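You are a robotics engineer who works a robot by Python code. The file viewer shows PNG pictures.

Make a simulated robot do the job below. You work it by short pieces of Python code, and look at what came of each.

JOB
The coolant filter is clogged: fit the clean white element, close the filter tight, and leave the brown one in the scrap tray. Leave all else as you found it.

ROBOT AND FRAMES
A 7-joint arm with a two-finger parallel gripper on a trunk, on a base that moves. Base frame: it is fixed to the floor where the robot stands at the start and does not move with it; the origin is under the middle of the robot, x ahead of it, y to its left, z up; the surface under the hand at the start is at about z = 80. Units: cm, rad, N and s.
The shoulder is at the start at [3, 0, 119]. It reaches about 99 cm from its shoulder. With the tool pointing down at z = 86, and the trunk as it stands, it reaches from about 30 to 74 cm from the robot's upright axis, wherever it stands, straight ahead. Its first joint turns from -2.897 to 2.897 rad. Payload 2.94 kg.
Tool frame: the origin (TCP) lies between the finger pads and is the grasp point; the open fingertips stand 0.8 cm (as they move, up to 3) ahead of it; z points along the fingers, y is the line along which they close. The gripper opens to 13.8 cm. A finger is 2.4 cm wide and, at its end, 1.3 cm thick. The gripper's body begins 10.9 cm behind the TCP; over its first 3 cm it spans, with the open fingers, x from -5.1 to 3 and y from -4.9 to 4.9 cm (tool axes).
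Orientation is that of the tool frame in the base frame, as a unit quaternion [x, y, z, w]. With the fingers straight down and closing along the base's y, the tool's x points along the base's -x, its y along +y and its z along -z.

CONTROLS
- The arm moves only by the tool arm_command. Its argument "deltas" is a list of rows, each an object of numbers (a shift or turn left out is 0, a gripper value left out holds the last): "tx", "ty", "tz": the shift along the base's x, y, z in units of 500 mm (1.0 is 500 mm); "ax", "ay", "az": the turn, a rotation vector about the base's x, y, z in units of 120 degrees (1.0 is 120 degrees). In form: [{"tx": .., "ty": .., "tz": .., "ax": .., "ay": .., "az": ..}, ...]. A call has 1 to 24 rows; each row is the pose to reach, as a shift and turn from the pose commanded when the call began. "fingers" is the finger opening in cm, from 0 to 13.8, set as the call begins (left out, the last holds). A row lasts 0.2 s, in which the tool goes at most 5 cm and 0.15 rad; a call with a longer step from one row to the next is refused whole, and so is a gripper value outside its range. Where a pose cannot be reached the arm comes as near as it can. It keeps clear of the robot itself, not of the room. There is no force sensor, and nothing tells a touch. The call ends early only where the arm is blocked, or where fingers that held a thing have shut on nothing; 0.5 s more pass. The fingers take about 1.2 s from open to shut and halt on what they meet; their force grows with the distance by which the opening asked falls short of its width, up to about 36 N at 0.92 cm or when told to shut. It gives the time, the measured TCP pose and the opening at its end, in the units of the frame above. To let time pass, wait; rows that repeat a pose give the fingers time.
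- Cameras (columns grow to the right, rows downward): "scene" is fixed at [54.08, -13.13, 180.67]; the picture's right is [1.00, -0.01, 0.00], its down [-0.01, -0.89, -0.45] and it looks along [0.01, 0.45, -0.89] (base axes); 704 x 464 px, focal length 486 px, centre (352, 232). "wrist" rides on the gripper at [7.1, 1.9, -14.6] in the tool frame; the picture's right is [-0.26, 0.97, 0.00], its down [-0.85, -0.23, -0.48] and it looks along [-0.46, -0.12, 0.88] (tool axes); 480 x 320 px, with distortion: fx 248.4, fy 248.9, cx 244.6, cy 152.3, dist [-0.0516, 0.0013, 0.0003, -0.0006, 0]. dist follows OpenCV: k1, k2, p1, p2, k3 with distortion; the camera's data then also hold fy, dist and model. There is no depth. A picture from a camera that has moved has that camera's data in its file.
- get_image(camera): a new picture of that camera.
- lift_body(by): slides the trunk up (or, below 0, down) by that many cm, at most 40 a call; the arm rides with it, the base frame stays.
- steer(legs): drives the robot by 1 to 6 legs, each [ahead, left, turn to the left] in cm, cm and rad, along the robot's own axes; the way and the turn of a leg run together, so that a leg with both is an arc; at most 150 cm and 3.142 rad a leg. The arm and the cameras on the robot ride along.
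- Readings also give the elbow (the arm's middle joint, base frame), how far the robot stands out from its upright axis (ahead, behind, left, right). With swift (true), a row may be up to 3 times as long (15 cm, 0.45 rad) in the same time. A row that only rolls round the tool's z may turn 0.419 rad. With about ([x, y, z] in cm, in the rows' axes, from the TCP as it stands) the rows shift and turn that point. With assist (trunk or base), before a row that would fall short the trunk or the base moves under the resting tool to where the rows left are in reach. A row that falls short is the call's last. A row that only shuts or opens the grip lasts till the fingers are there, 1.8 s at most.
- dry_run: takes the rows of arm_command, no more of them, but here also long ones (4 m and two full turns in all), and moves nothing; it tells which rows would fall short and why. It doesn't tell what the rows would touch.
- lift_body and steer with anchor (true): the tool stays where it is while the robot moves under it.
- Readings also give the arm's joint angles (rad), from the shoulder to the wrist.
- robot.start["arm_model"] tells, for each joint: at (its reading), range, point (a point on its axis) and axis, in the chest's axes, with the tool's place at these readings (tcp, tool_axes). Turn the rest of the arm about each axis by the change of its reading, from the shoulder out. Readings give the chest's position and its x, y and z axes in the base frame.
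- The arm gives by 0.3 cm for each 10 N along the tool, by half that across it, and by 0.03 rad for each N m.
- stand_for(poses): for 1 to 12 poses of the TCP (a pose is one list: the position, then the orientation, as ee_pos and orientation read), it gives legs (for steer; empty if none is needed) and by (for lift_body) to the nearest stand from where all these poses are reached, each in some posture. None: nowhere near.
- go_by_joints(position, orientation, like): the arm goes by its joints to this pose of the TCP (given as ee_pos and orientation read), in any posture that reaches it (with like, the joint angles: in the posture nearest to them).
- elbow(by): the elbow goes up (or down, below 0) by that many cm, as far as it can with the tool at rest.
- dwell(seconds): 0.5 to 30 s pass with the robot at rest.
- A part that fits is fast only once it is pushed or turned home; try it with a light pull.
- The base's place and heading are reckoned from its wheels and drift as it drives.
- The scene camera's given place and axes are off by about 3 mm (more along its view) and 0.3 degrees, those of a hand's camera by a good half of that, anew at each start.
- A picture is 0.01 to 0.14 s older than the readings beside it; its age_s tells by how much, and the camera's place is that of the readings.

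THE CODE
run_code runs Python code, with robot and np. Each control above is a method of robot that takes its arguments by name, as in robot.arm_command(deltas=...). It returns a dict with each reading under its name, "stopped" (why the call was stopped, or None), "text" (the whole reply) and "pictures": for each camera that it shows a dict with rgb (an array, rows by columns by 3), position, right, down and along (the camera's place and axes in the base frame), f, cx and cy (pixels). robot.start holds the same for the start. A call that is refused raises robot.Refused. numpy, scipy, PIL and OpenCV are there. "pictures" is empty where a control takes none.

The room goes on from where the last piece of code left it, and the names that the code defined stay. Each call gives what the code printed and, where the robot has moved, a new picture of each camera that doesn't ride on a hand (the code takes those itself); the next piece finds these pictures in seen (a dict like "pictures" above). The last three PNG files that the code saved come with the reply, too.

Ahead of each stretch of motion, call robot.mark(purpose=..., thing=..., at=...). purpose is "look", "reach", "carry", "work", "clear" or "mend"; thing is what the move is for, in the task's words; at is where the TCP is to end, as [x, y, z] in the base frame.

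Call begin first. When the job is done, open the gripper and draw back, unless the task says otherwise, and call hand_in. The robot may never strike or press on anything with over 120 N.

Request:
begin()

```text
The code runs in /workdir/runs/start0.
clock: 0.0
ee_pos: [37.09, 15.98, 113.79]
orientation: [0.0, 1.0, 0.0, 0.0]
finger_gap: 13.82
joint angles: [0.045, 0.054, 0.501, 2.023, -0.03, 1.072, 0.468]
elbow: [8.01, 1.3, 154.69]
trunk travel left (down, up): [-41.0, 4.4]
robot x, y, heading: [-0.27, -0.07, 0.0]
stands out: [42.0, 28.3, 28.3, 28.3]
chest position: [-0.07, -0.02, 118.93]
chest axes: [[1.0, 0.0, 0.0], [0.0, 1.0, 0.0], [0.0, 0.0, 1.0]]
at 0 s; pictures: scene
```

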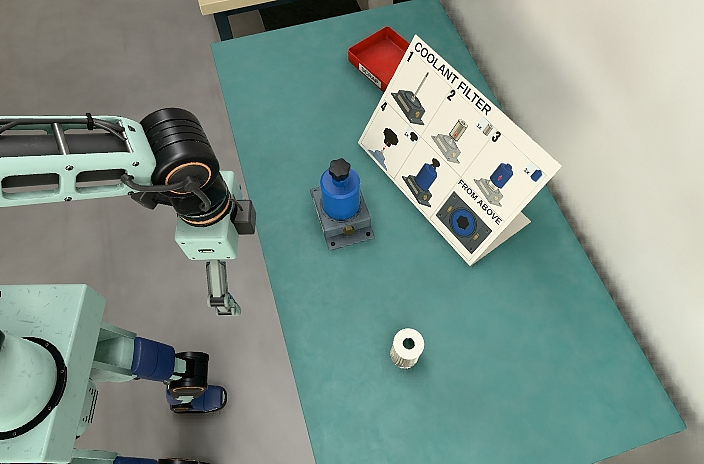

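```python
from PIL import Image
import cv2
print({k:v for k,v in robot.start.items() if k not in('pictures',)})
r=robot.get_image(camera='scene'); S0=r['pictures']['scene']
print({k:v for k,v in S0.items() if k!='rgb'})
r=robot.get_image(camera='wrist'); W0=r['pictures']['wrist']
print({k:v for k,v in W0.items() if k!='rgb'})
def crop(P,box,s,name):
    im=Image.fromarray(np.asarray(P['rgb']).astype(np.uint8)).crop(box)
    im=im.resize((int(im.width*s),int(im.height*s)),Image.BICUBIC); im.save(name)
crop(S0,(340,20,580,280),4.5,'a.png')
crop(S0,(290,140,440,390),5,'b.png')
crop(W0,(0,0,480,320),2,'c.png')
```

```text
{'stopped': None, 'text': 'clock: 0.0\nee_pos: [37.09, 15.98, 113.79]\norientation: [0.0, 1.0, 0.0, 0.0]\nfinger_gap: 13.82\njoint angles: [0.045, 0.054, 0.501, 2.023, -0.03, 1.072, 0.468]\nelbow: [8.01, 1.3, 154.69]\ntrunk travel left (down, up): [-41.0, 4.4]\nrobot x, y, heading: [-0.27, -0.07, 0.0]\nstands out: [42.0, 28.3, 28.3, 28.3]\nchest position: [-0.07, -0.02, 118.93]\nchest axes: [[1.0, 0.0, 0.0], [0.0, 1.0, 0.0], [0.0, 0.0, 1.0]]', 'clock': 0.0, 'ee_pos': [37.09, 15.98, 113.79], 'orientation': [0.0, 1.0, 0.0, 0.0], 'finger_gap': 13.82, 'joint angles': [0.045, 0.054, 0.501, 2.023, -0.03, 1.072, 0.468], 'elbow': [8.01, 1.3, 154.69], 'trunk travel left (down, up)': [-41.0, 4.4], 'robot x, y, heading': [-0.27, -0.07, 0.0], 'stands out': [42.0, 28.3, 28.3, 28.3], 'chest position': [-0.07, -0.02, 118.93], 'chest axes': [[1.0, 0.0, 0.0], [0.0, 1.0, 0.0], [0.0, 0.0, 1.0]], 'arm_model': {'at': [0.0459, 0.05393, 0.50039, 2.02284, -0.0295, 1.07163, 0.46775], 'range': [[-2.86234, 2.86234], [-1.46608, 2.05949], [-2.56563, 2.56563], [0.03491, 2.56563], [-2.86234, 2.86234], [-2.00713, 2.00713], [-3.00197, 3.00197]], 'point': [[3.0, 0.0, -14.0], [3.0, 0.0, 0.0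], [3.58, -0.03, 10.78], [8.01, 1.41, 35.79], [18.29, 6.5, 33.42], [36.94, 15.92, 22.03], [36.94, 15.92, 15.03]], 'axis': [[0.0, 0.0, -1.0], [0.0459, 0.9989, 0.0], [0.0539, -0.0025, 0.9985], [-0.4382, 0.8985, 0.0259], [0.7836, 0.396, -0.4787], [-0.451, 0.8925, -0.0001], [0.0001, 0.0, -1.0]], 'slides': [False, False, False, False, False, False, False], 'tcp': [36.94, 15.92, -5.17], 'tool_axes': [[-1.0, -0.0001, -0.0001], [-0.0001, 1.0, 0.0], [0.0001, 0.0, -1.0]]}}
{'position': array([ 54.08, -13.13, 180.67]), 'right': array([ 0.9999, -0.0131,  0.    ]), 'down': array([-0.0117, -0.8927, -0.4506]), 'along': array([ 0.0059,  0.4506, -0.8927]), 'f': 486.3, 'cx': 352.0, 'cy': 232.0, 'age_s': 0.025}
{'position': array([ 29.97,  17.8 , 128.42]), 'right': array([ 0.2609,  0.9654, -0.001 ]), 'down': array([ 0.849 , -0.2289,  0.4763]), 'along': array([ 0.4596, -0.1251, -0.8793]), 'f': 248.4, 'cx': 244.6, 'cy': 152.3, 'fy': 248.9, 'dist': array([-0.0516,  0.0013,  0.0003, -0.0006,  0.    ]), 'model': 'radial', 'age_s': 0.052}
at 0 s; pictures: a.png, b.png, c.png
```

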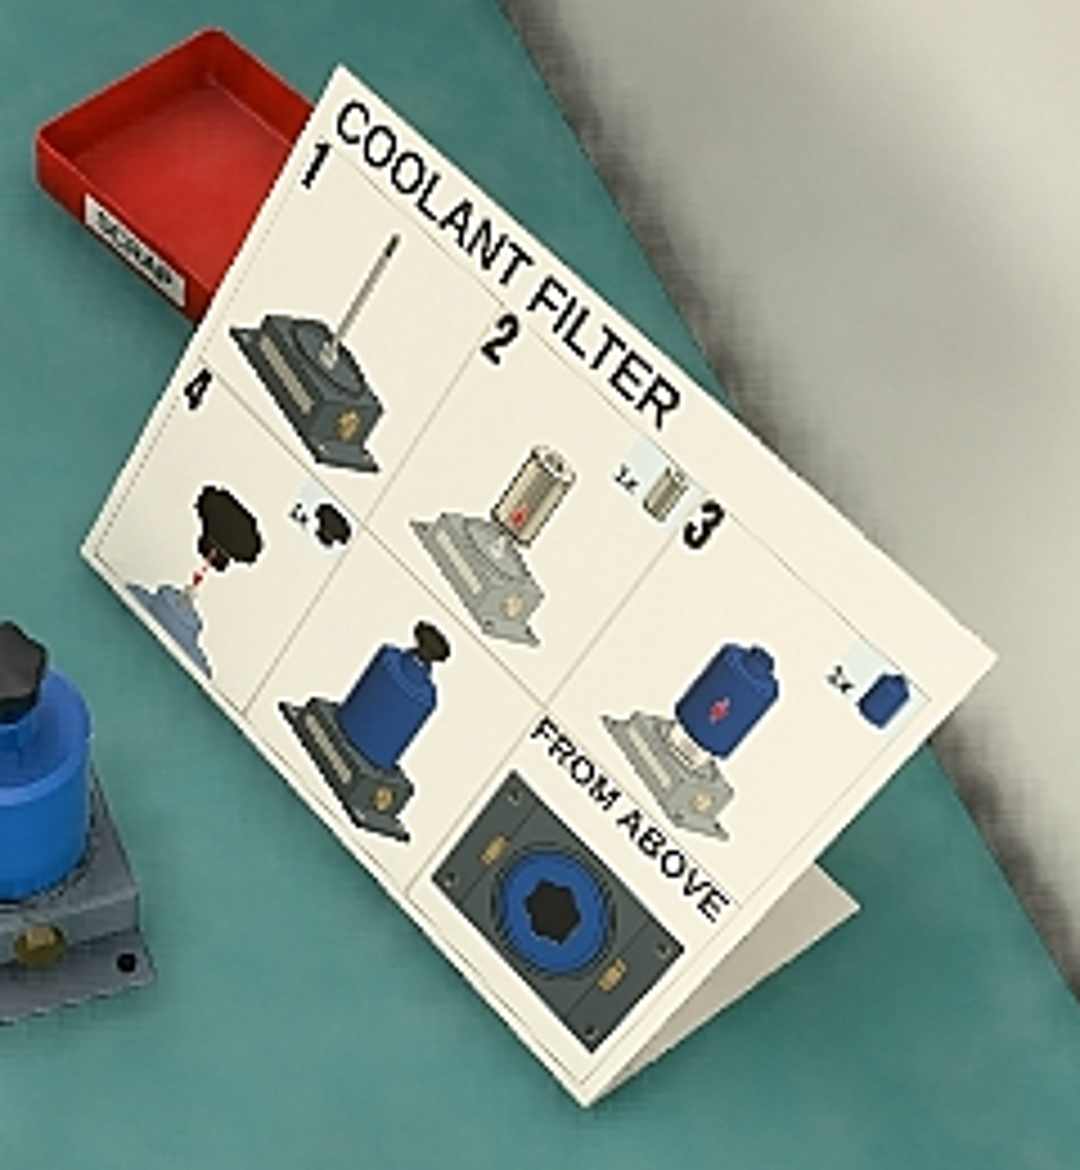

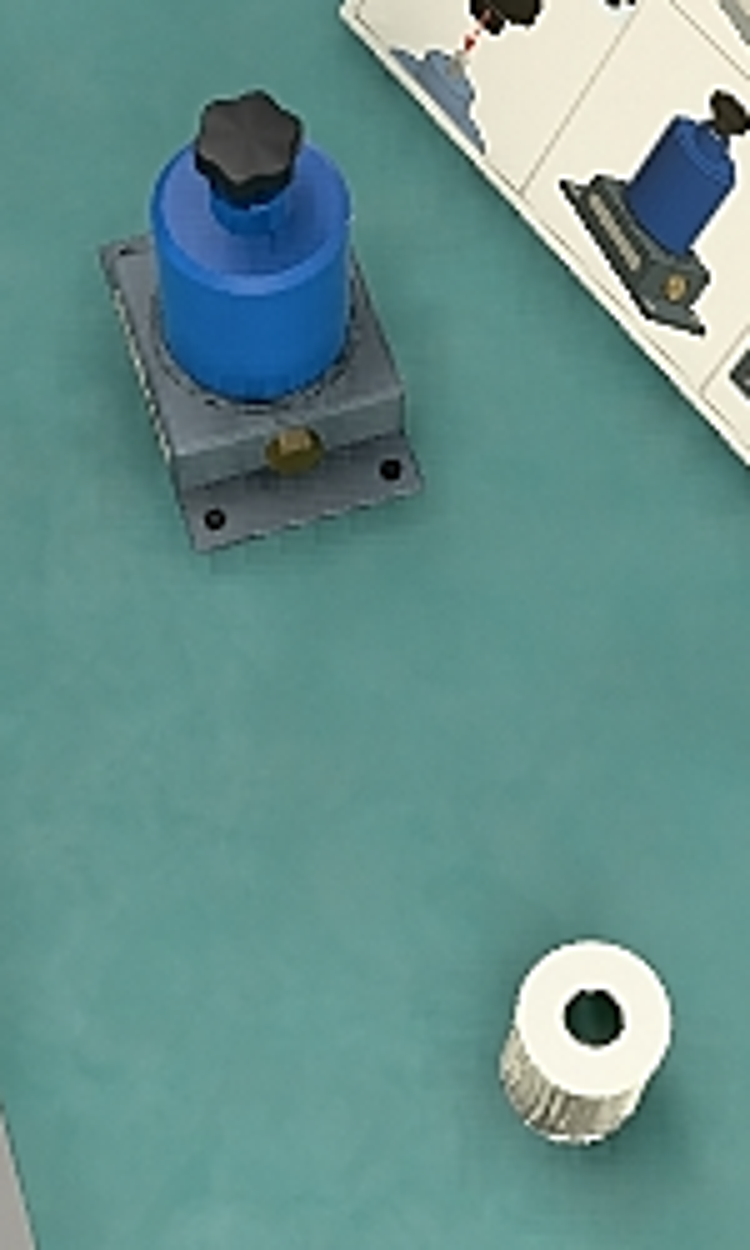

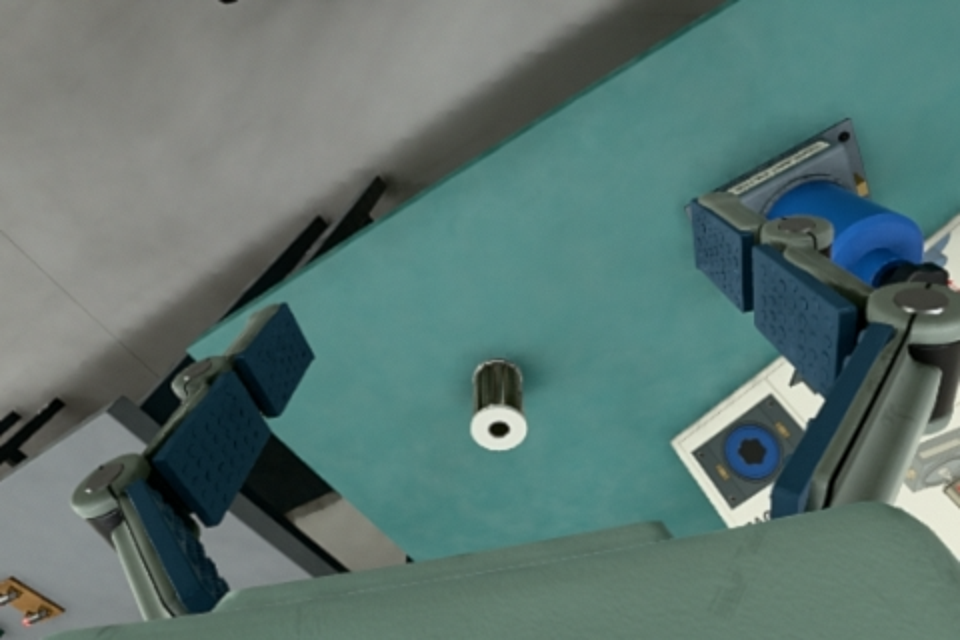

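```python
from scipy.spatial.transform import Rotation as Rot
def ray(P,u,v):
    if 'dist' in P:
        K=np.array([[P['f'],0,P['cx']],[0,P['fy'],P['cy']],[0,0,1]])
        x,y=cv2.undistortPoints(np.array([[[u,v]]],float),K,np.array(P['dist'],float))[0,0]
    else: x=(u-P['cx'])/P['f']; y=(v-P['cy'])/P['f']
    d=np.array(P['along'])+x*np.array(P['right'])+y*np.array(P['down'])
    return np.array(P['position'],float),d/np.linalg.norm(d)
def atz(P,u,v,z):
    o,d=ray(P,u,v); return o+d*(z-o[2])/d[2]
def proj(P,X):
    X=np.atleast_2d(X)-np.array(P['position'])
    z=X@P['along']; x=X@P['right']/z; y=X@P['down']/z
    if 'dist' in P:
        k1,k2,p1,p2,k3=P['dist']; r2=x*x+y*y; s=1+k1*r2+k2*r2*r2+k3*r2**3
        x,y=x*s+2*p1*x*y+p2*(r2+2*x*x), y*s+p1*(r2+2*y*y)+2*p2*x*y
        return np.c_[P['cx']+P['f']*x,P['cy']+P['fy']*y]
    return np.c_[P['cx']+P['f']*x,P['cy']+P['f']*y]
def tri(*obs):
    A=np.zeros((3,3));b=np.zeros(3);R=[ray(*o) for o in obs]
    for o,d in R:
        M=np.eye(3)-np.outer(d,d);A+=M;b+=M@o
    X=np.linalg.solve(A,b)
    return X,[np.linalg.norm(np.cross(X-o,d)) for o,d in R]
def zoom(P,box,s,name,curves=(),grid=10,gamma=1):
    a=np.asarray(P['rgb']).astype(np.uint8)
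    if gamma!=1: a=(255*(a/255.)**gamma).astype(np.uint8)
    im=Image.fromarray(a).crop(box)
    im=np.array(im.resize((int(im.width*s),int(im.height*s)),Image.BICUBIC))
    if grid:
        for u in range(-(-box[0]//grid)*grid,box[2],grid):
            x=int((u-box[0]+.5)*s); cv2.line(im,(x,0),(x,8),(255,255,0),1); cv2.putText(im,str(u),(x-12,20),0,.38,(255,255,0),1)
            for v in range(-(-box[1]//grid)*grid,box[3],grid):
                cv2.circle(im,(x,int((v-box[1]+.5)*s)),1,(255,255,0),-1)
        for v in range(-(-box[1]//grid)*grid,box[3],grid):
            y=int((v-box[1]+.5)*s); cv2.line(im,(0,y),(8,y),(255,255,0),1); cv2.putText(im,str(v),(10,y+4),0,.38,(255,255,0),1)
    for c in curves:
        p=(proj(P,c)-box[:2]+.5)*s
        if len(p)==1: cv2.circle(im,tuple(int(t) for t in p[0]),3,(255,0,0),-1)
        else: cv2.polylines(im,[np.round(p*16).astype(np.int32)],False,(255,0,0),1,cv2.LINE_AA,4)
    Image.fromarray(im).save(name)
def circ(c,r,n=60):
    t=np.linspace(0,2*np.pi,n); return np.c_[c[0]+r*np.cos(t),c[1]+r*np.sin(t),np.full(n,c[2])]
np.set_printoptions(precision=2,suppress=True)
print('elem top',tri((S0,408.3,343),(W0,249,214)))
zoom(S0,(300,148,385,258),10,'a.png')
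zoom(W0,(335,50,480,160),7,'b.png')
zoom(S0,(380,318,440,378),12,'c.png')
```

```text
elem top (array([64.98,  9.35, 89.06]), [np.float64(0.10152646431661798), np.float64(0.10152646431661523)])
at 0 s; pictures: a.png, b.png, c.png
```

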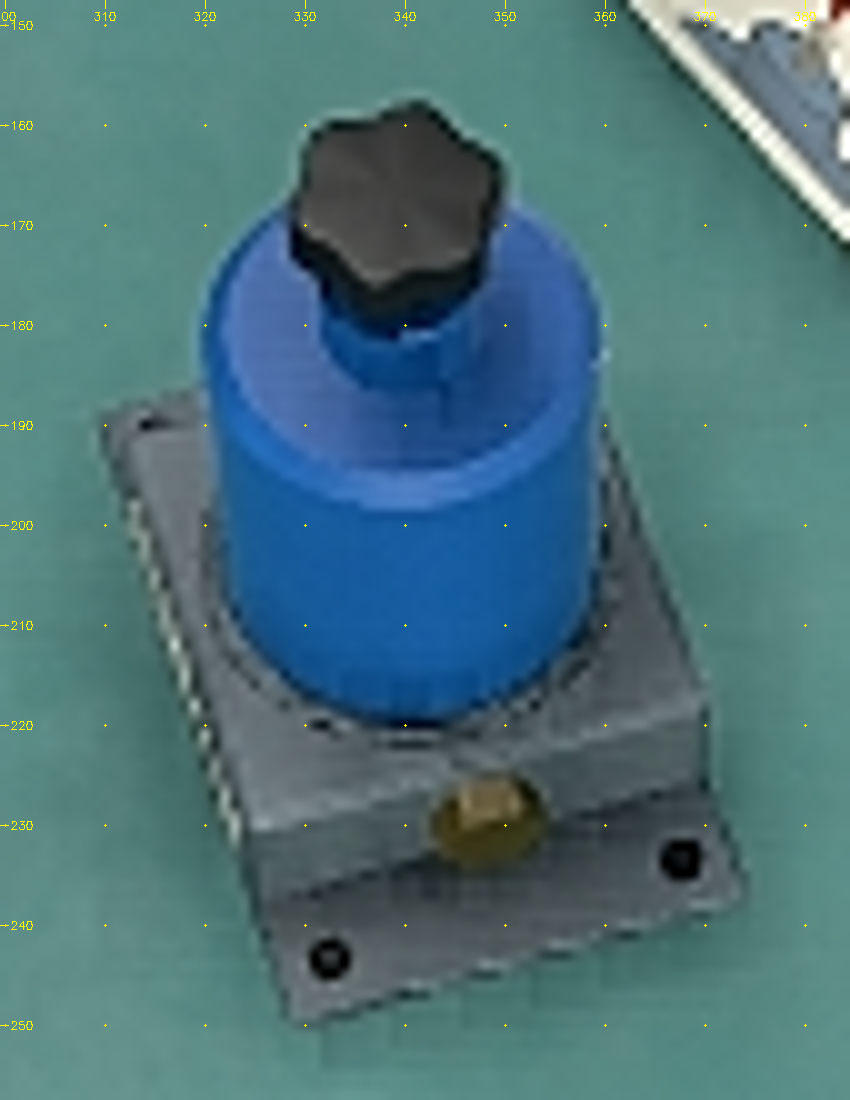

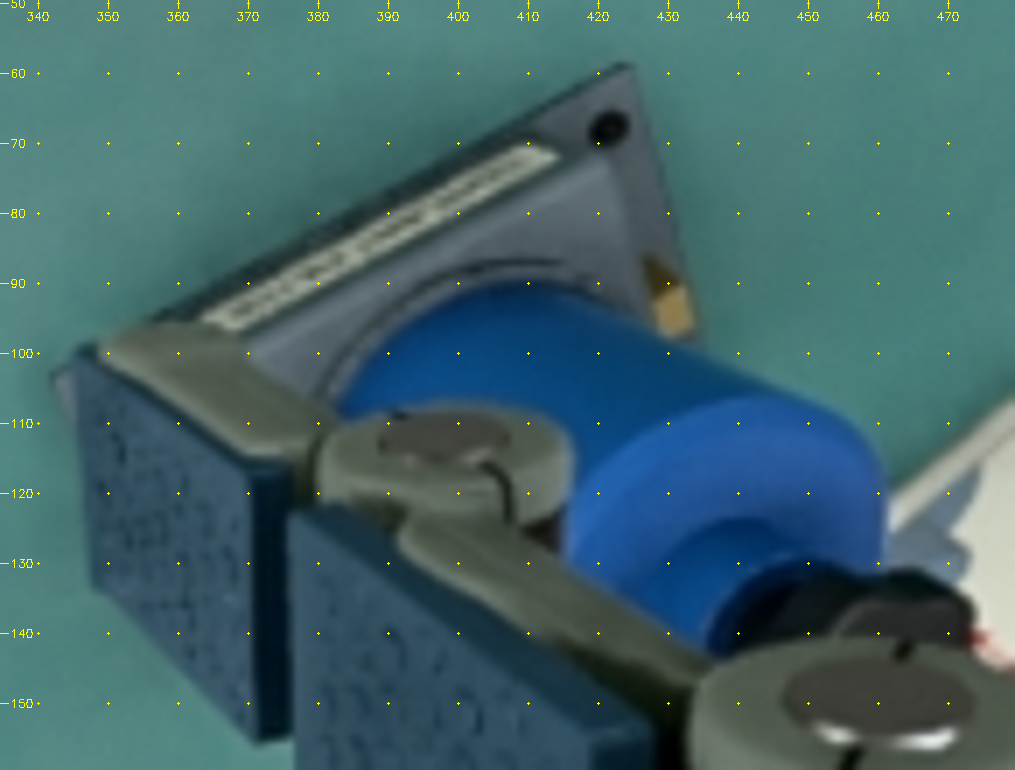

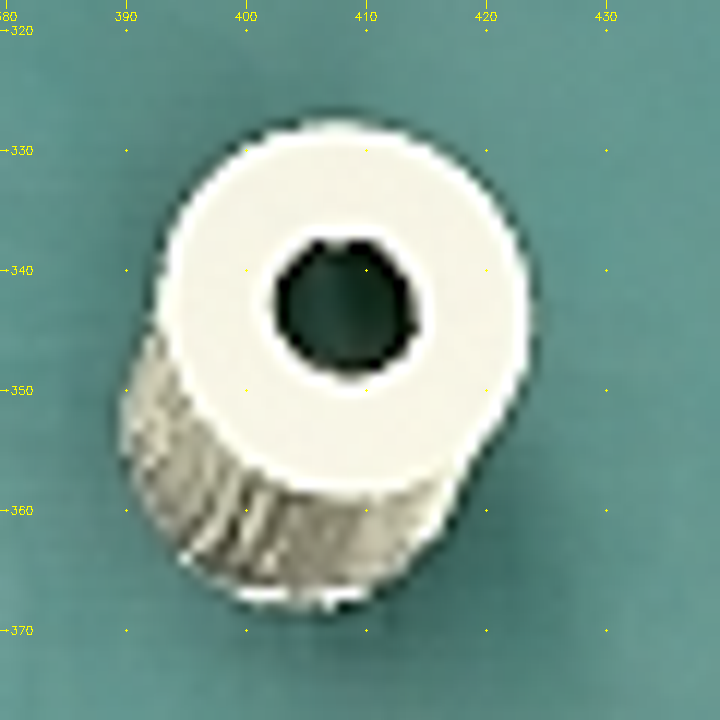

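```python
print('bolt far left',tri((S0,314.5,190),(W0,421.5,68)))
print('corner far left',tri((S0,309,189),(W0,425,59)))
print('corner near left',tri((S0,328.6,250),(W0,342,103)))
print('card corner',tri((S0,470,265.5),(W0,335.5,220.5)))
for z in (80,80.5):
    c=[atz(S0,*p,z) for p in [(309,189),(328.6,250),(374.3,237.5)]]
    print(c,(c[0]+c[2])/2,np.linalg.norm(c[0]-c[1]),np.linalg.norm(c[2]-c[1]))
for z in (96,97,98,99,100): print(z,atz(S0,339.2,167,z))
for z in (92,93,94,95): print(z,atz(S0,339.5,180,z))
for z in (82,83,84,85): print(z,atz(S0,340.3,203.3,z))
print('elem bottom',atz(S0,403.8,354,80))
print('card', atz(S0,470,265.5,80),atz(S0,358,142.5,80),atz(S0,531,221.5,80))
print('tray',[atz(S0,*p,83) for p in [(348,50),(387,26),(409,44),(386,84)]], atz(S0,349,60,80))
print('table',[atz(S0,*p,80) for p in [(211,43),(315,463),(686,428),(440,0)]])
for z in (95,100,105): print(atz(S0,415.5,34.5,z),atz(S0,562,166,z))
```

```text
bolt far left (array([45.93, 48.13, 81.31]), [np.float64(0.23062234263284728), np.float64(0.2306223426328494)])
corner far left (array([44.55, 48.92, 80.76]), [np.float64(0.10145543387950257), np.float64(0.1014554338794948)])
corner near left (array([49.35, 32.84, 80.46]), [np.float64(0.10988929989439566), np.float64(0.10988929989439002)])
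card corner (array([80.98, 28.74, 80.27]), [np.float64(0.06834057463092513), np.float64(0.06834057463092794)])
[array([44.46, 49.51, 80.  ]), array([49.36, 33.16, 80.  ]), array([59.87, 36.2 , 80.  ])] [52.17 42.85 80.  ] 17.065665012279133 10.937863739987241
[array([44.51, 49.2 , 80.5 ]), array([49.38, 32.93, 80.5 ]), array([59.84, 35.95, 80.5 ])] [52.17 42.58 80.5 ] 16.98090458209994 10.883538401058127
96 [52.16 44.87 96.  ]
97 [52.18 44.19 97.  ]
98 [52.21 43.5  98.  ]
99 [52.23 42.82 99.  ]
100 [ 52.25  42.13 100.  ]
92 [52.13 44.24 92.  ]
93 [52.15 43.59 93.  ]
94 [52.18 42.94 94.  ]
95 [52.2 42.3 95. ]
82 [52.09 44.24 82.  ]
83 [52.11 43.66 83.  ]
84 [52.13 43.08 84.  ]
85 [52.15 42.5  85.  ]
elem bottom [65.04  9.42 80.  ]
card [81.08 28.93 80.  ] [56.61 63.29 80.  ] [96.74 39.89 80.  ]
tray [array([54.36, 92.73, 83.  ]), array([ 65.61, 102.07,  83.  ]), array([71.43, 94.83, 83.  ]), array([64.34, 80.12, 83.  ])] [54.61 92.08 80.  ]
table [array([14.87, 99.29, 80.  ]), array([ 47.19, -10.62,  80.  ]), array([118.54,  -5.46,  80.  ]), array([ 82.66, 116.71,  80.  ])]
[71.13 84.82 95.  ] [99.34 45.19 95.  ]
[ 70.13  79.1  100.  ] [ 96.7   41.79 100.  ]
[ 69.14  73.39 105.  ] [ 94.05  38.38 105.  ]
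at 0 s; pictures: none, as the robot has not moved
```

```python
def Rz(a): return Rot.from_rotvec([0,0,a])
RD=Rot.from_quat([0,1,0,0])
def ori(yaw,tilt=0): # yaw about z; tilt>0: fingers lean toward the yaw direction
    return Rz(yaw)*Rot.from_rotvec([0,-tilt,0])*RD
print(ori(0.7,0.6).as_matrix())
poses=[[52.2,42.6,100]+list(ori(0).as_quat()),[52.2,42.6,115]+list(ori(0).as_quat()),[65,9.4,88]+list(ori(-0.3).as_quat()),[64,91,88]+list(ori(0.75,0.65).as_quat()),[64,91,100]+list(ori(0.75,0.65).as_quat())]
print(robot.stand_for(poses=poses)['text'])
poses[3]=[64,91,88]+list(ori(0.75).as_quat());poses.pop()
print(robot.stand_for(poses=poses)['text'])
c=atz(S0,339.2,167,99.3)
for p in [(341.5,158),(349.5,165),(347.5,173.5),(337.5,176.3),(329,169.5),(331.3,160.5)]:
    d=atz(S0,*p,99.3)-c; print(np.degrees(np.arctan2(d[1],d[0]))%60,np.linalg.norm(d))
zoom(S0,(335,15,425,105),10,'a.png')
zoom(S0,(0,0,352,464),2.4,'b.png',grid=50)
```

```text
[[-0.63 -0.64  0.43]
 [-0.53  0.76  0.36]
 [-0.56 -0.   -0.83]]
legs: [[15.0, 37.5, 0.0]]
by: -10.0
legs: [[15.0, 45.0, 0.0], [0.0, 0.0, 0.262]]
by: 0.0
17.891313406033547 2.238942864842336
12.4147653553715 2.124975730483331
16.314176112806138 2.28751867219791
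21.262542181815604 2.244305175716147
15.710191252045263 2.124388776738683
14.916905286947667 2.2622421937146555
at 0 s; pictures: scene, a.png, b.png
```

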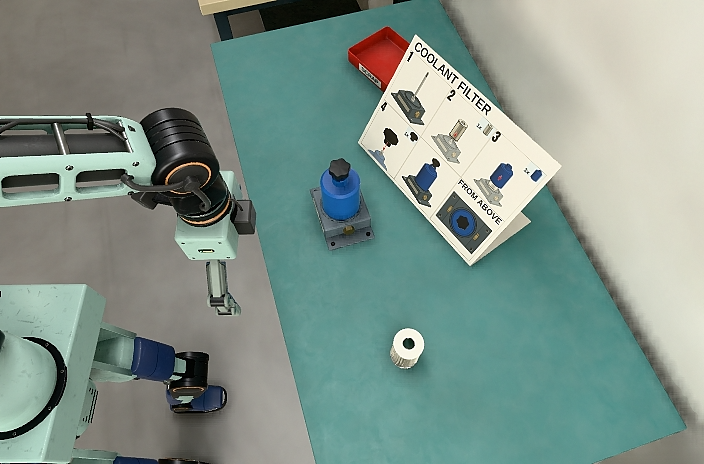

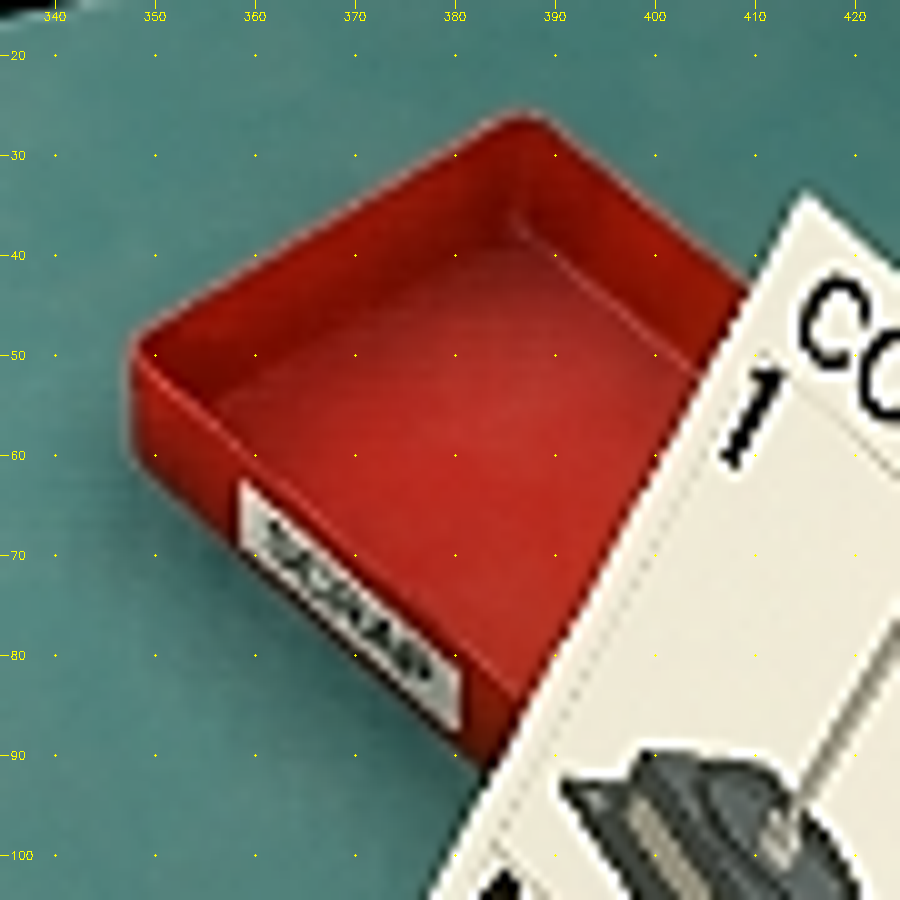

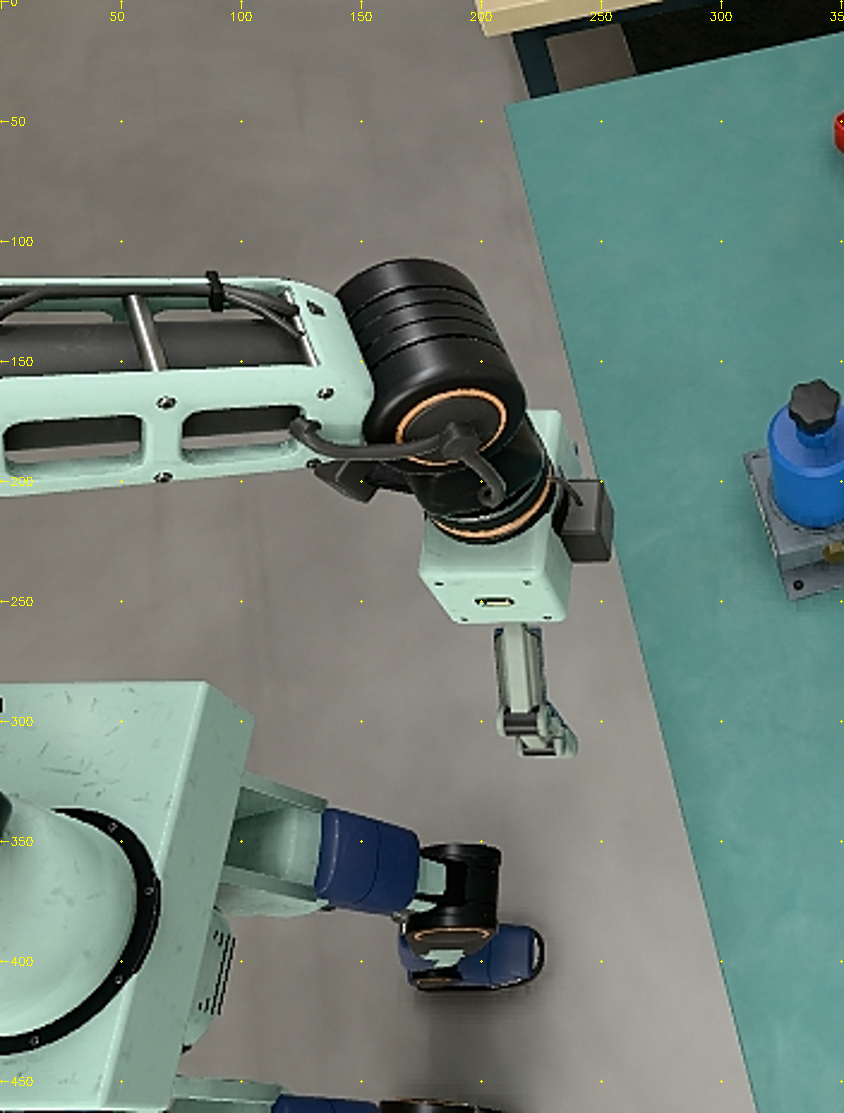

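```python
th=0.285
V=np.array([[np.sin(th),-(1-np.cos(th))],[1-np.cos(th),np.sin(th)]])/th
al=np.linalg.solve(V,[3.27,35.07]);print(al)
robot.mark(purpose='reach',thing='filter knob',at=[34.4,60.9,113.8])
r=robot.steer(legs=[[float(al[0]),float(al[1]),th]])
print(r['text'])
def snap():
    a=robot.get_image(camera='scene');b=robot.get_image(camera='wrist')
    return a['pictures']['scene'],b['pictures']['wrist']
S1,W1=snap(); r1=r
zoom(W1,(0,0,480,320),2.4,'a.png',grid=40)
```

```text
[ 8.25 34.37]
clock: 3.4
ee_pos: [33.9, 59.57, 113.94]
orientation: [-0.14, 0.99, -0.001, 0.0]
finger_gap: 13.82
joint angles: [0.045, 0.054, 0.501, 2.023, -0.031, 1.072, 0.469]
elbow: [10.24, 37.66, 154.96]
trunk travel left (down, up): [-41.0, 4.4]
robot x, y, heading: [2.82, 34.37, 0.277]
stands out: [42.0, 28.3, 28.3, 28.3]
chest position: [2.78, 33.91, 118.97]
chest axes: [[0.9607, 0.2777, 0.0001], [-0.2777, 0.9607, -0.0006], [-0.0002, 0.0005, 1.0]]
at 3 s; pictures: scene, a.png
```

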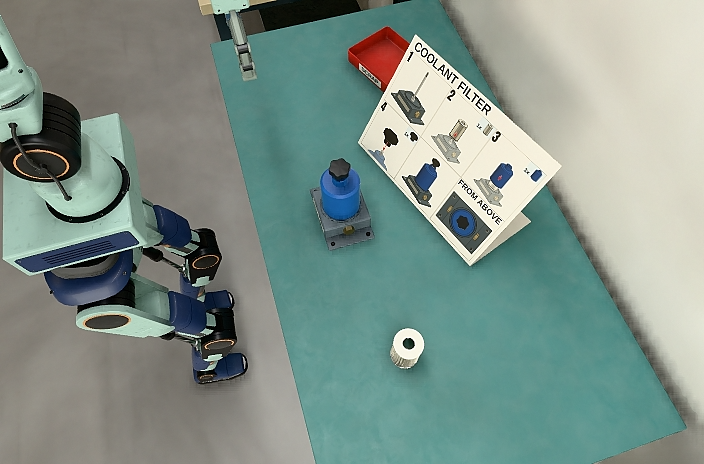

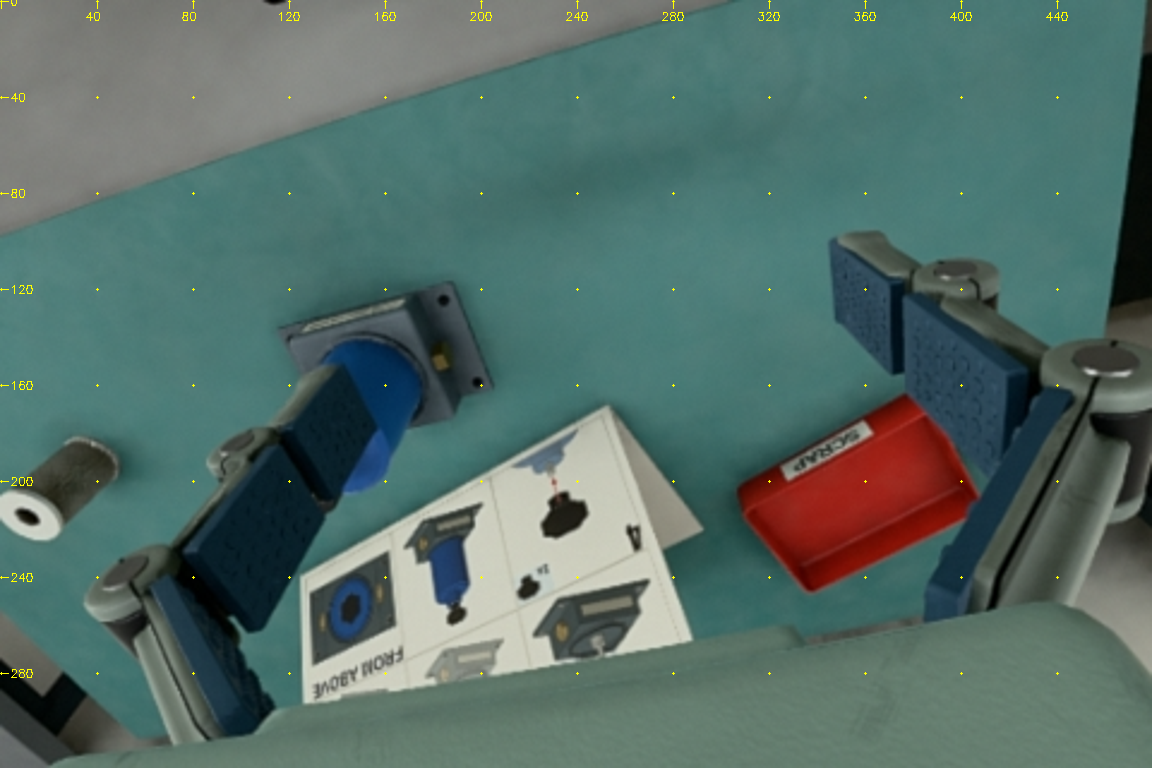

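```python
zoom(W1,(105,105,215,215),9,'a.png')
print('far-left',atz(W1,188,117,80.5),'near-left',atz(W1,115.5,136,80.5),'far right',atz(W1,205,160.5,80.5))
print('elem',atz(W1,11,214.5,89))
print('tray',[atz(W1,*p,84) for p in [(307,207),(337,246),(408,207),(379,166)]])
print('card',atz(W1,253,168.5,80),atz(W1,292.5,220,80),atz(W1,124.5,240,80))
# finger geometry in the tool frame
Rt=Rot.from_quat(robot.start['orientation']);pt=np.array(robot.start['ee_pos'])
def toolray(u,v):
    o,d=ray(W0,u,v);return Rt.inv().apply(o-pt),Rt.inv().apply(d)
def on_y(u,v,y):
    o,d=toolray(u,v);return o+d*(y-o[1])/d[1]
def on_x(u,v,x):
    o,d=toolray(u,v);return o+d*(x-o[0])/d[0]
for p in [(345.5,99.5),(347.5,133),(371,155.5),(370.5,116)]: print(on_y(*p,6.91))
AM=robot.start['arm_model']
def rows_from(p0,R0,poses):
    out=[]
    for p,R in poses:
        d=(np.array(p)-p0)/50;a=(R*R0.inv()).as_rotvec()/np.radians(120)
        out.append(dict(tx=float(d[0]),ty=float(d[1]),tz=float(d[2]),ax=float(a[0]),ay=float(a[1]),az=float(a[2])))
    return out
rr=robot.get_image(camera='wrist');print(rr['text'])
CP=np.array(r1['ee_pos']);CR=Rot.from_quat(r1['orientation'])
for yaw in (-103.6,-163.6,136.4,166):
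    print(yaw,robot.dry_run(deltas=rows_from(CP,CR,[([43,51,112],ori(np.radians(yaw/2))),([52.2,42.6,108],ori(np.radians(yaw)))]))['text'])
```

```text
far-left [44.48 48.1  80.5 ] near-left [48.98 32.   80.5 ] far right [54.72 50.99 80.5 ]
elem [64.46  8.09 89.  ]
tray [array([64.77, 74.54, 84.  ]), array([77.84, 84.32, 84.  ]), array([64.67, 98.93, 84.  ]), array([53.4 , 88.51, 84.  ])]
card [56.95 61.83 80.  ] [72.65 72.71 80.  ] [81.24 26.6  80.  ]
[1.02 6.91 0.94]
[-1.49  6.91  1.09]
[-1.2   6.91 -2.63]
[ 1.25  6.91 -2.71]
taken
-103.6 every row is in reach
-163.6 every row is in reach
136.4 every row is in reach
166 every row is in reach
at 3 s; pictures: scene, a.png
```

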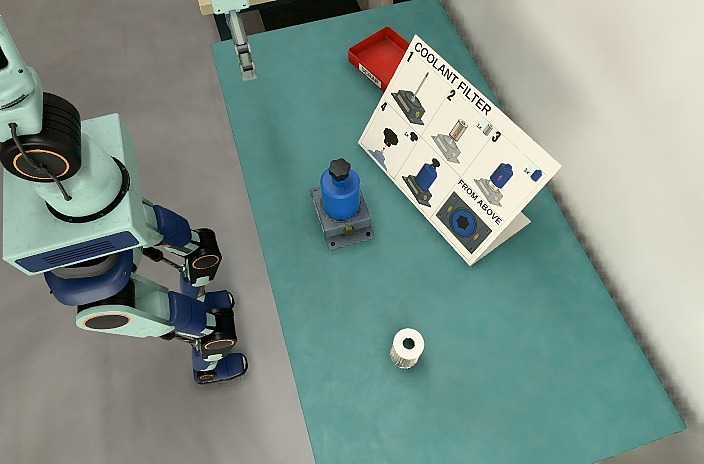

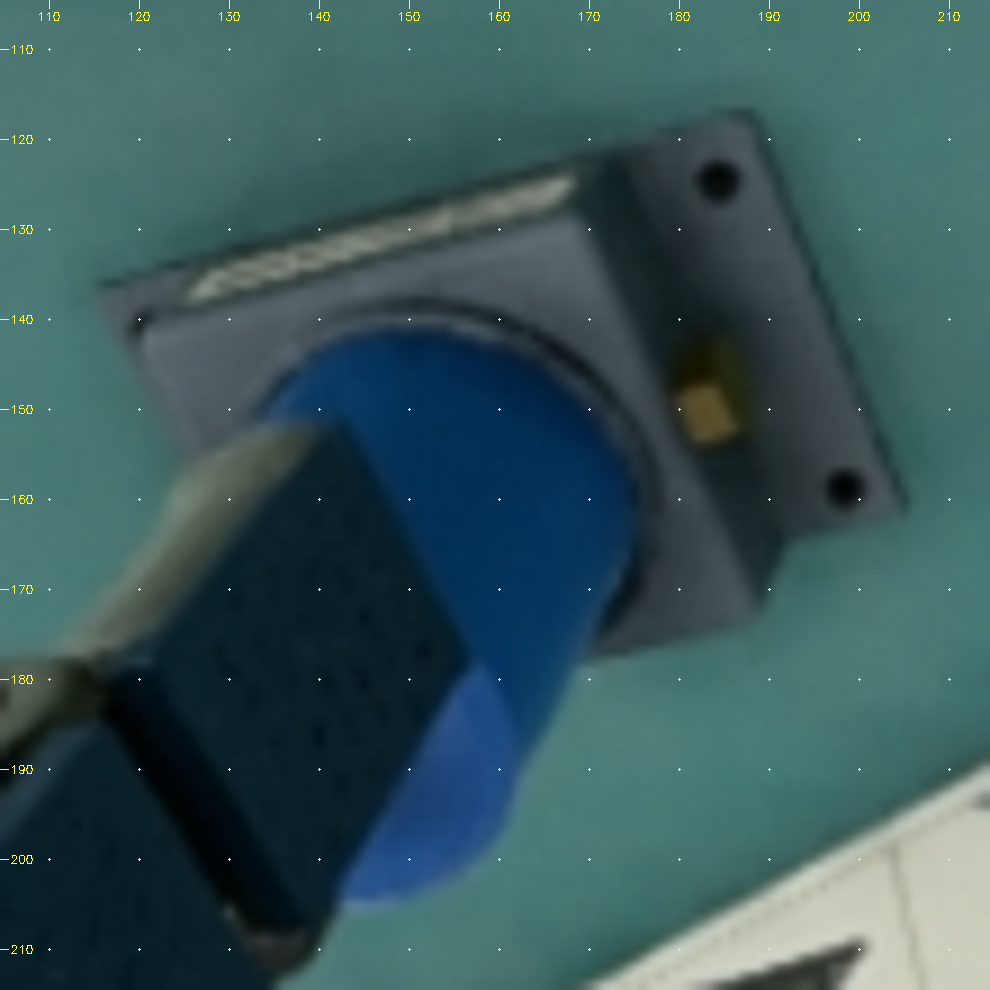

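```python
from scipy.interpolate import PchipInterpolator
# state: x,y,z,yaw(deg),tilt(deg)
ST=np.array([*CP,np.degrees(0.2815),0.])
LOG=[]
def pose(s): return np.array(s[:3],float),ori(np.radians(s[3]),np.radians(s[4]))
def plan(wps,v=3.5,w=0.135,ease=True,nmin=1):
    W=np.array([ST]+[list(x) for x in wps],float)
    cost=lambda D:np.maximum(np.linalg.norm(D[:,:3],axis=1)/v,np.radians(np.linalg.norm(D[:,3:],axis=1))/w)
    t=np.r_[0,np.cumsum(cost(np.diff(W,axis=0))+1e-6)]
    D=PchipInterpolator(t,W)(np.linspace(0,t[-1],600))
    s=np.r_[0,np.cumsum(cost(np.diff(D,axis=0))+1e-9)]
    n=nmin
    while True:
        k=np.ones(n)
        if ease and n>=3:
            k[0]=.5;k[-1]=.4
            if n>=6:k[-2]=.75
        if k.sum()>=s[-1]:break
        n+=1
    u=np.cumsum(k)/k.sum()*s[-1]
    return np.array([np.interp(u,s,D[:,i]) for i in range(5)]).T
def show(r):
    p,R=pose(ST);e=(Rot.from_quat(r['orientation'])*R.inv()).as_rotvec()
    print('t',r['clock'],'pos',r['ee_pos'],'err',np.array(r['ee_pos'])-p,'rot err deg',np.degrees(e),'gap',r['finger_gap'],'q',r['joint angles'],'stopped',r['stopped'])
def go(wps,fingers=None,dry=False,**kw):
    global ST,CP,CR,last
    S=plan(wps,**kw)
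    if dry:
        k=max(1,-(-len(S)//24));idx=list(range(len(S)-1,-1,-k))[::-1]
        print(len(S),'rows;',robot.dry_run(deltas=rows_from(CP,CR,[pose(S[i]) for i in idx]))['text']);return S
    for i in range(0,len(S),24):
        c=S[i:i+24];a=dict(deltas=rows_from(CP,CR,[pose(s) for s in c]))
        if fingers is not None and i==0:a['fingers']=fingers
        last=r=robot.arm_command(**a)
        ST=c[-1].copy();CP,CR=pose(ST);LOG.append((ST.copy(),{k:v for k,v in r.items() if k!='pictures'}))
        show(r)
        if r['stopped']: print(r['text']);raise RuntimeError('stopped')
    return r
def grip(f):
    global last
    last=r=robot.arm_command(deltas=[{'tx':0}],fingers=f);show(r);LOG.append((ST.copy(),{k:v for k,v in r.items() if k!='pictures'}));return r
robot.mark(purpose='reach',thing='filter knob',at=[51.9,41.6,100.3])
r=go([[51.9,41.6,105.5,-103.6,0]],fingers=7)
print(r['text'])
S2,W2=snap();r2=r
zoom(W2,(0,0,480,320),2.4,'a.png',grid=40,curves=[circ([51.9,41.6,99.3],2.2),circ([51.9,41.6,94.3],4.15)])
zoom(S2,(290,90,390,200),9,'b.png')
```

```text
t 7.2 pos [51.68, 41.39, 105.24] err [-0.22 -0.21 -0.26] rot err deg [ 0.    0.   -0.21] gap 7.0 q [0.159, 0.386, 0.023, 1.84, -0.009, 0.916, 1.96] stopped None
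clock: 7.2
ee_pos: [51.68, 41.39, 105.24]
orientation: [0.787, 0.617, 0.0, 0.0]
finger_gap: 7.0
joint angles: [0.159, 0.386, 0.023, 1.84, -0.009, 0.916, 1.96]
elbow: [22.4, 36.79, 150.88]
joints allow a turn about the tool's z of: [1.92, -5.76]
trunk travel left (down, up): [-41.0, 4.4]
robot x, y, heading: [2.82, 34.34, 0.277]
stands out: [56.7, 28.3, 28.3, 28.3]
chest position: [2.68, 34.04, 119.0]
chest axes: [[0.9608, 0.2774, 0.0], [-0.2774, 0.9608, -0.0001], [-0.0001, 0.0001, 1.0]]
at 7 s; pictures: scene, a.png, b.png
```

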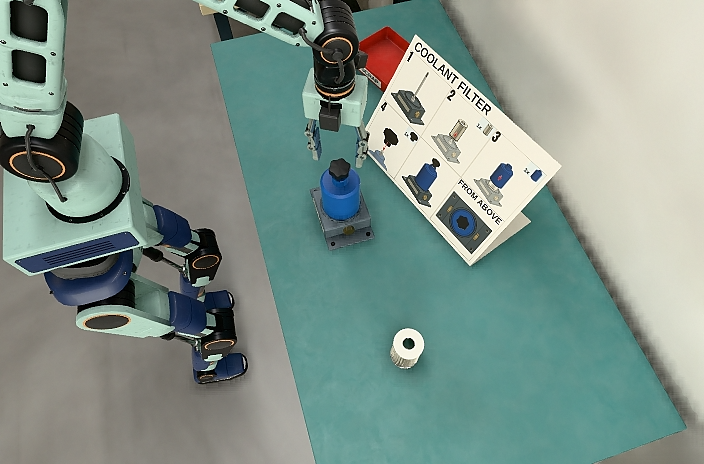

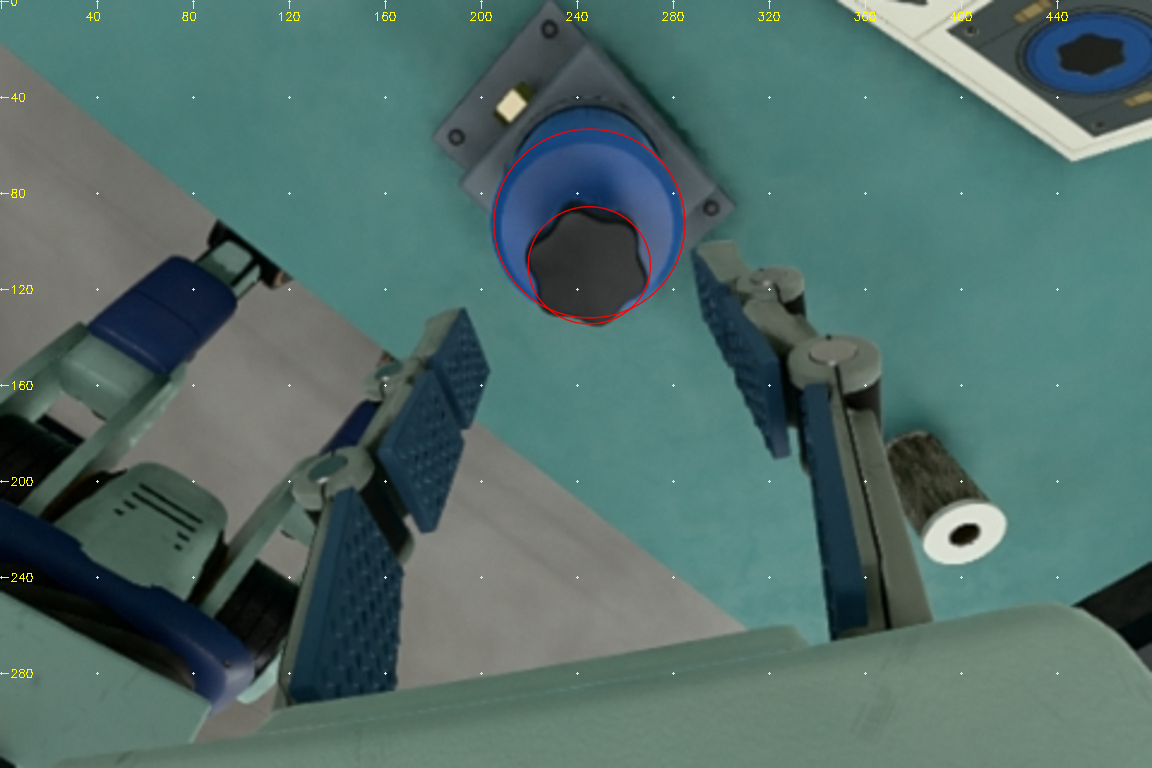

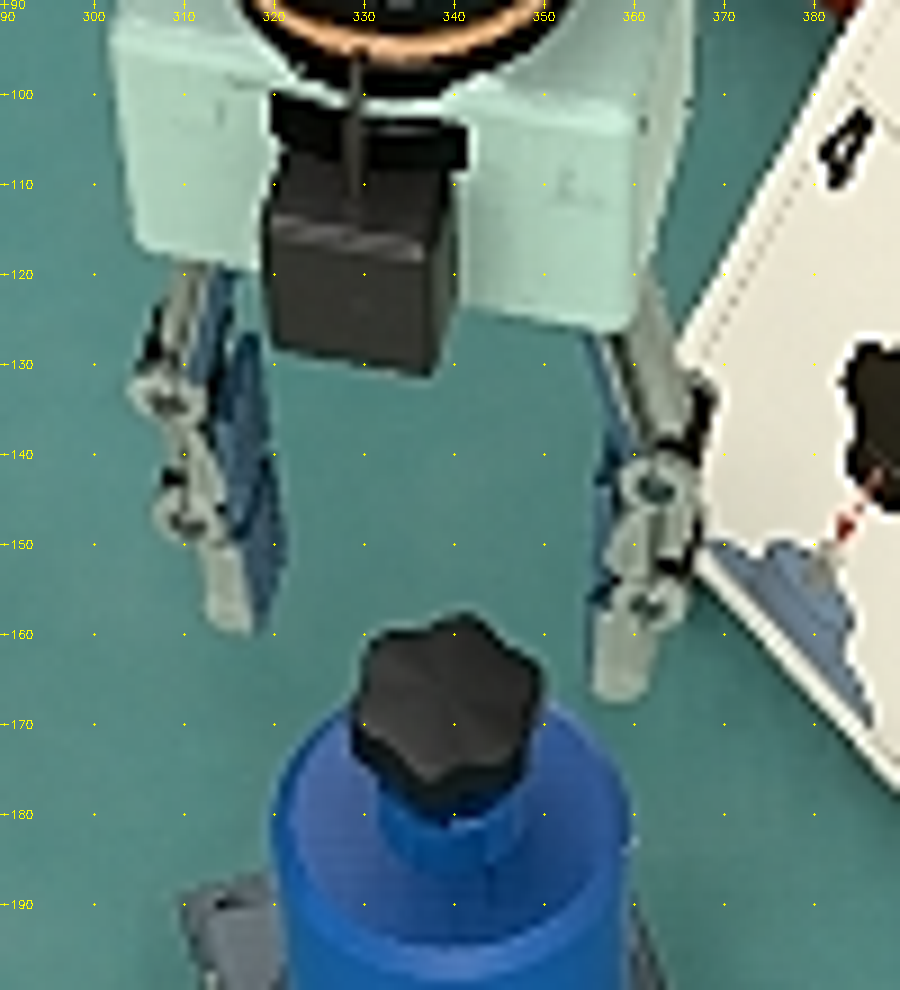

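```python
zoom(W2,(170,0,320,190),6,'a.png',gamma=.7)
zoom(W2,(200,45,290,140),11,'b.png',gamma=.6,curves=[circ([51.82,41.6,99.3],2.2),circ([51.82,41.6,94.3],4.15)])
for p in [(193,128),(203.5,154),(195,179),(183,149)]: print(on_y(*p,-3.5))
for p in [(288.5,103),(290.5,130)]: print(on_y(*p,3.5))
print(tri((W1,184.3,124.5),(W2,189.7,56.3)),tri((W1,198.4,158.7),(W2,228.5,11.7)))
print(tri((W1,11,214.5),(W2,401.5,222)))
```

```text
[ 1.48 -3.5   1.59]
[-0.72 -3.5   1.63]
[-0.62 -3.5  -1.79]
[ 1.49 -3.5  -1.62]
[0.95 3.5  3.21]
[-2.64  3.5   6.22]
(array([45.84, 47.44, 81.3 ]), [np.float64(0.05901883165964555), np.float64(0.05901883165963831)]) (array([53.81, 49.73, 81.32]), [np.float64(0.01933847344843175), np.float64(0.01933847344844181)])
(array([64.19,  8.51, 89.22]), [np.float64(0.08048290238888214), np.float64(0.08048290238887461)])
at 7 s; pictures: a.png, b.png
```

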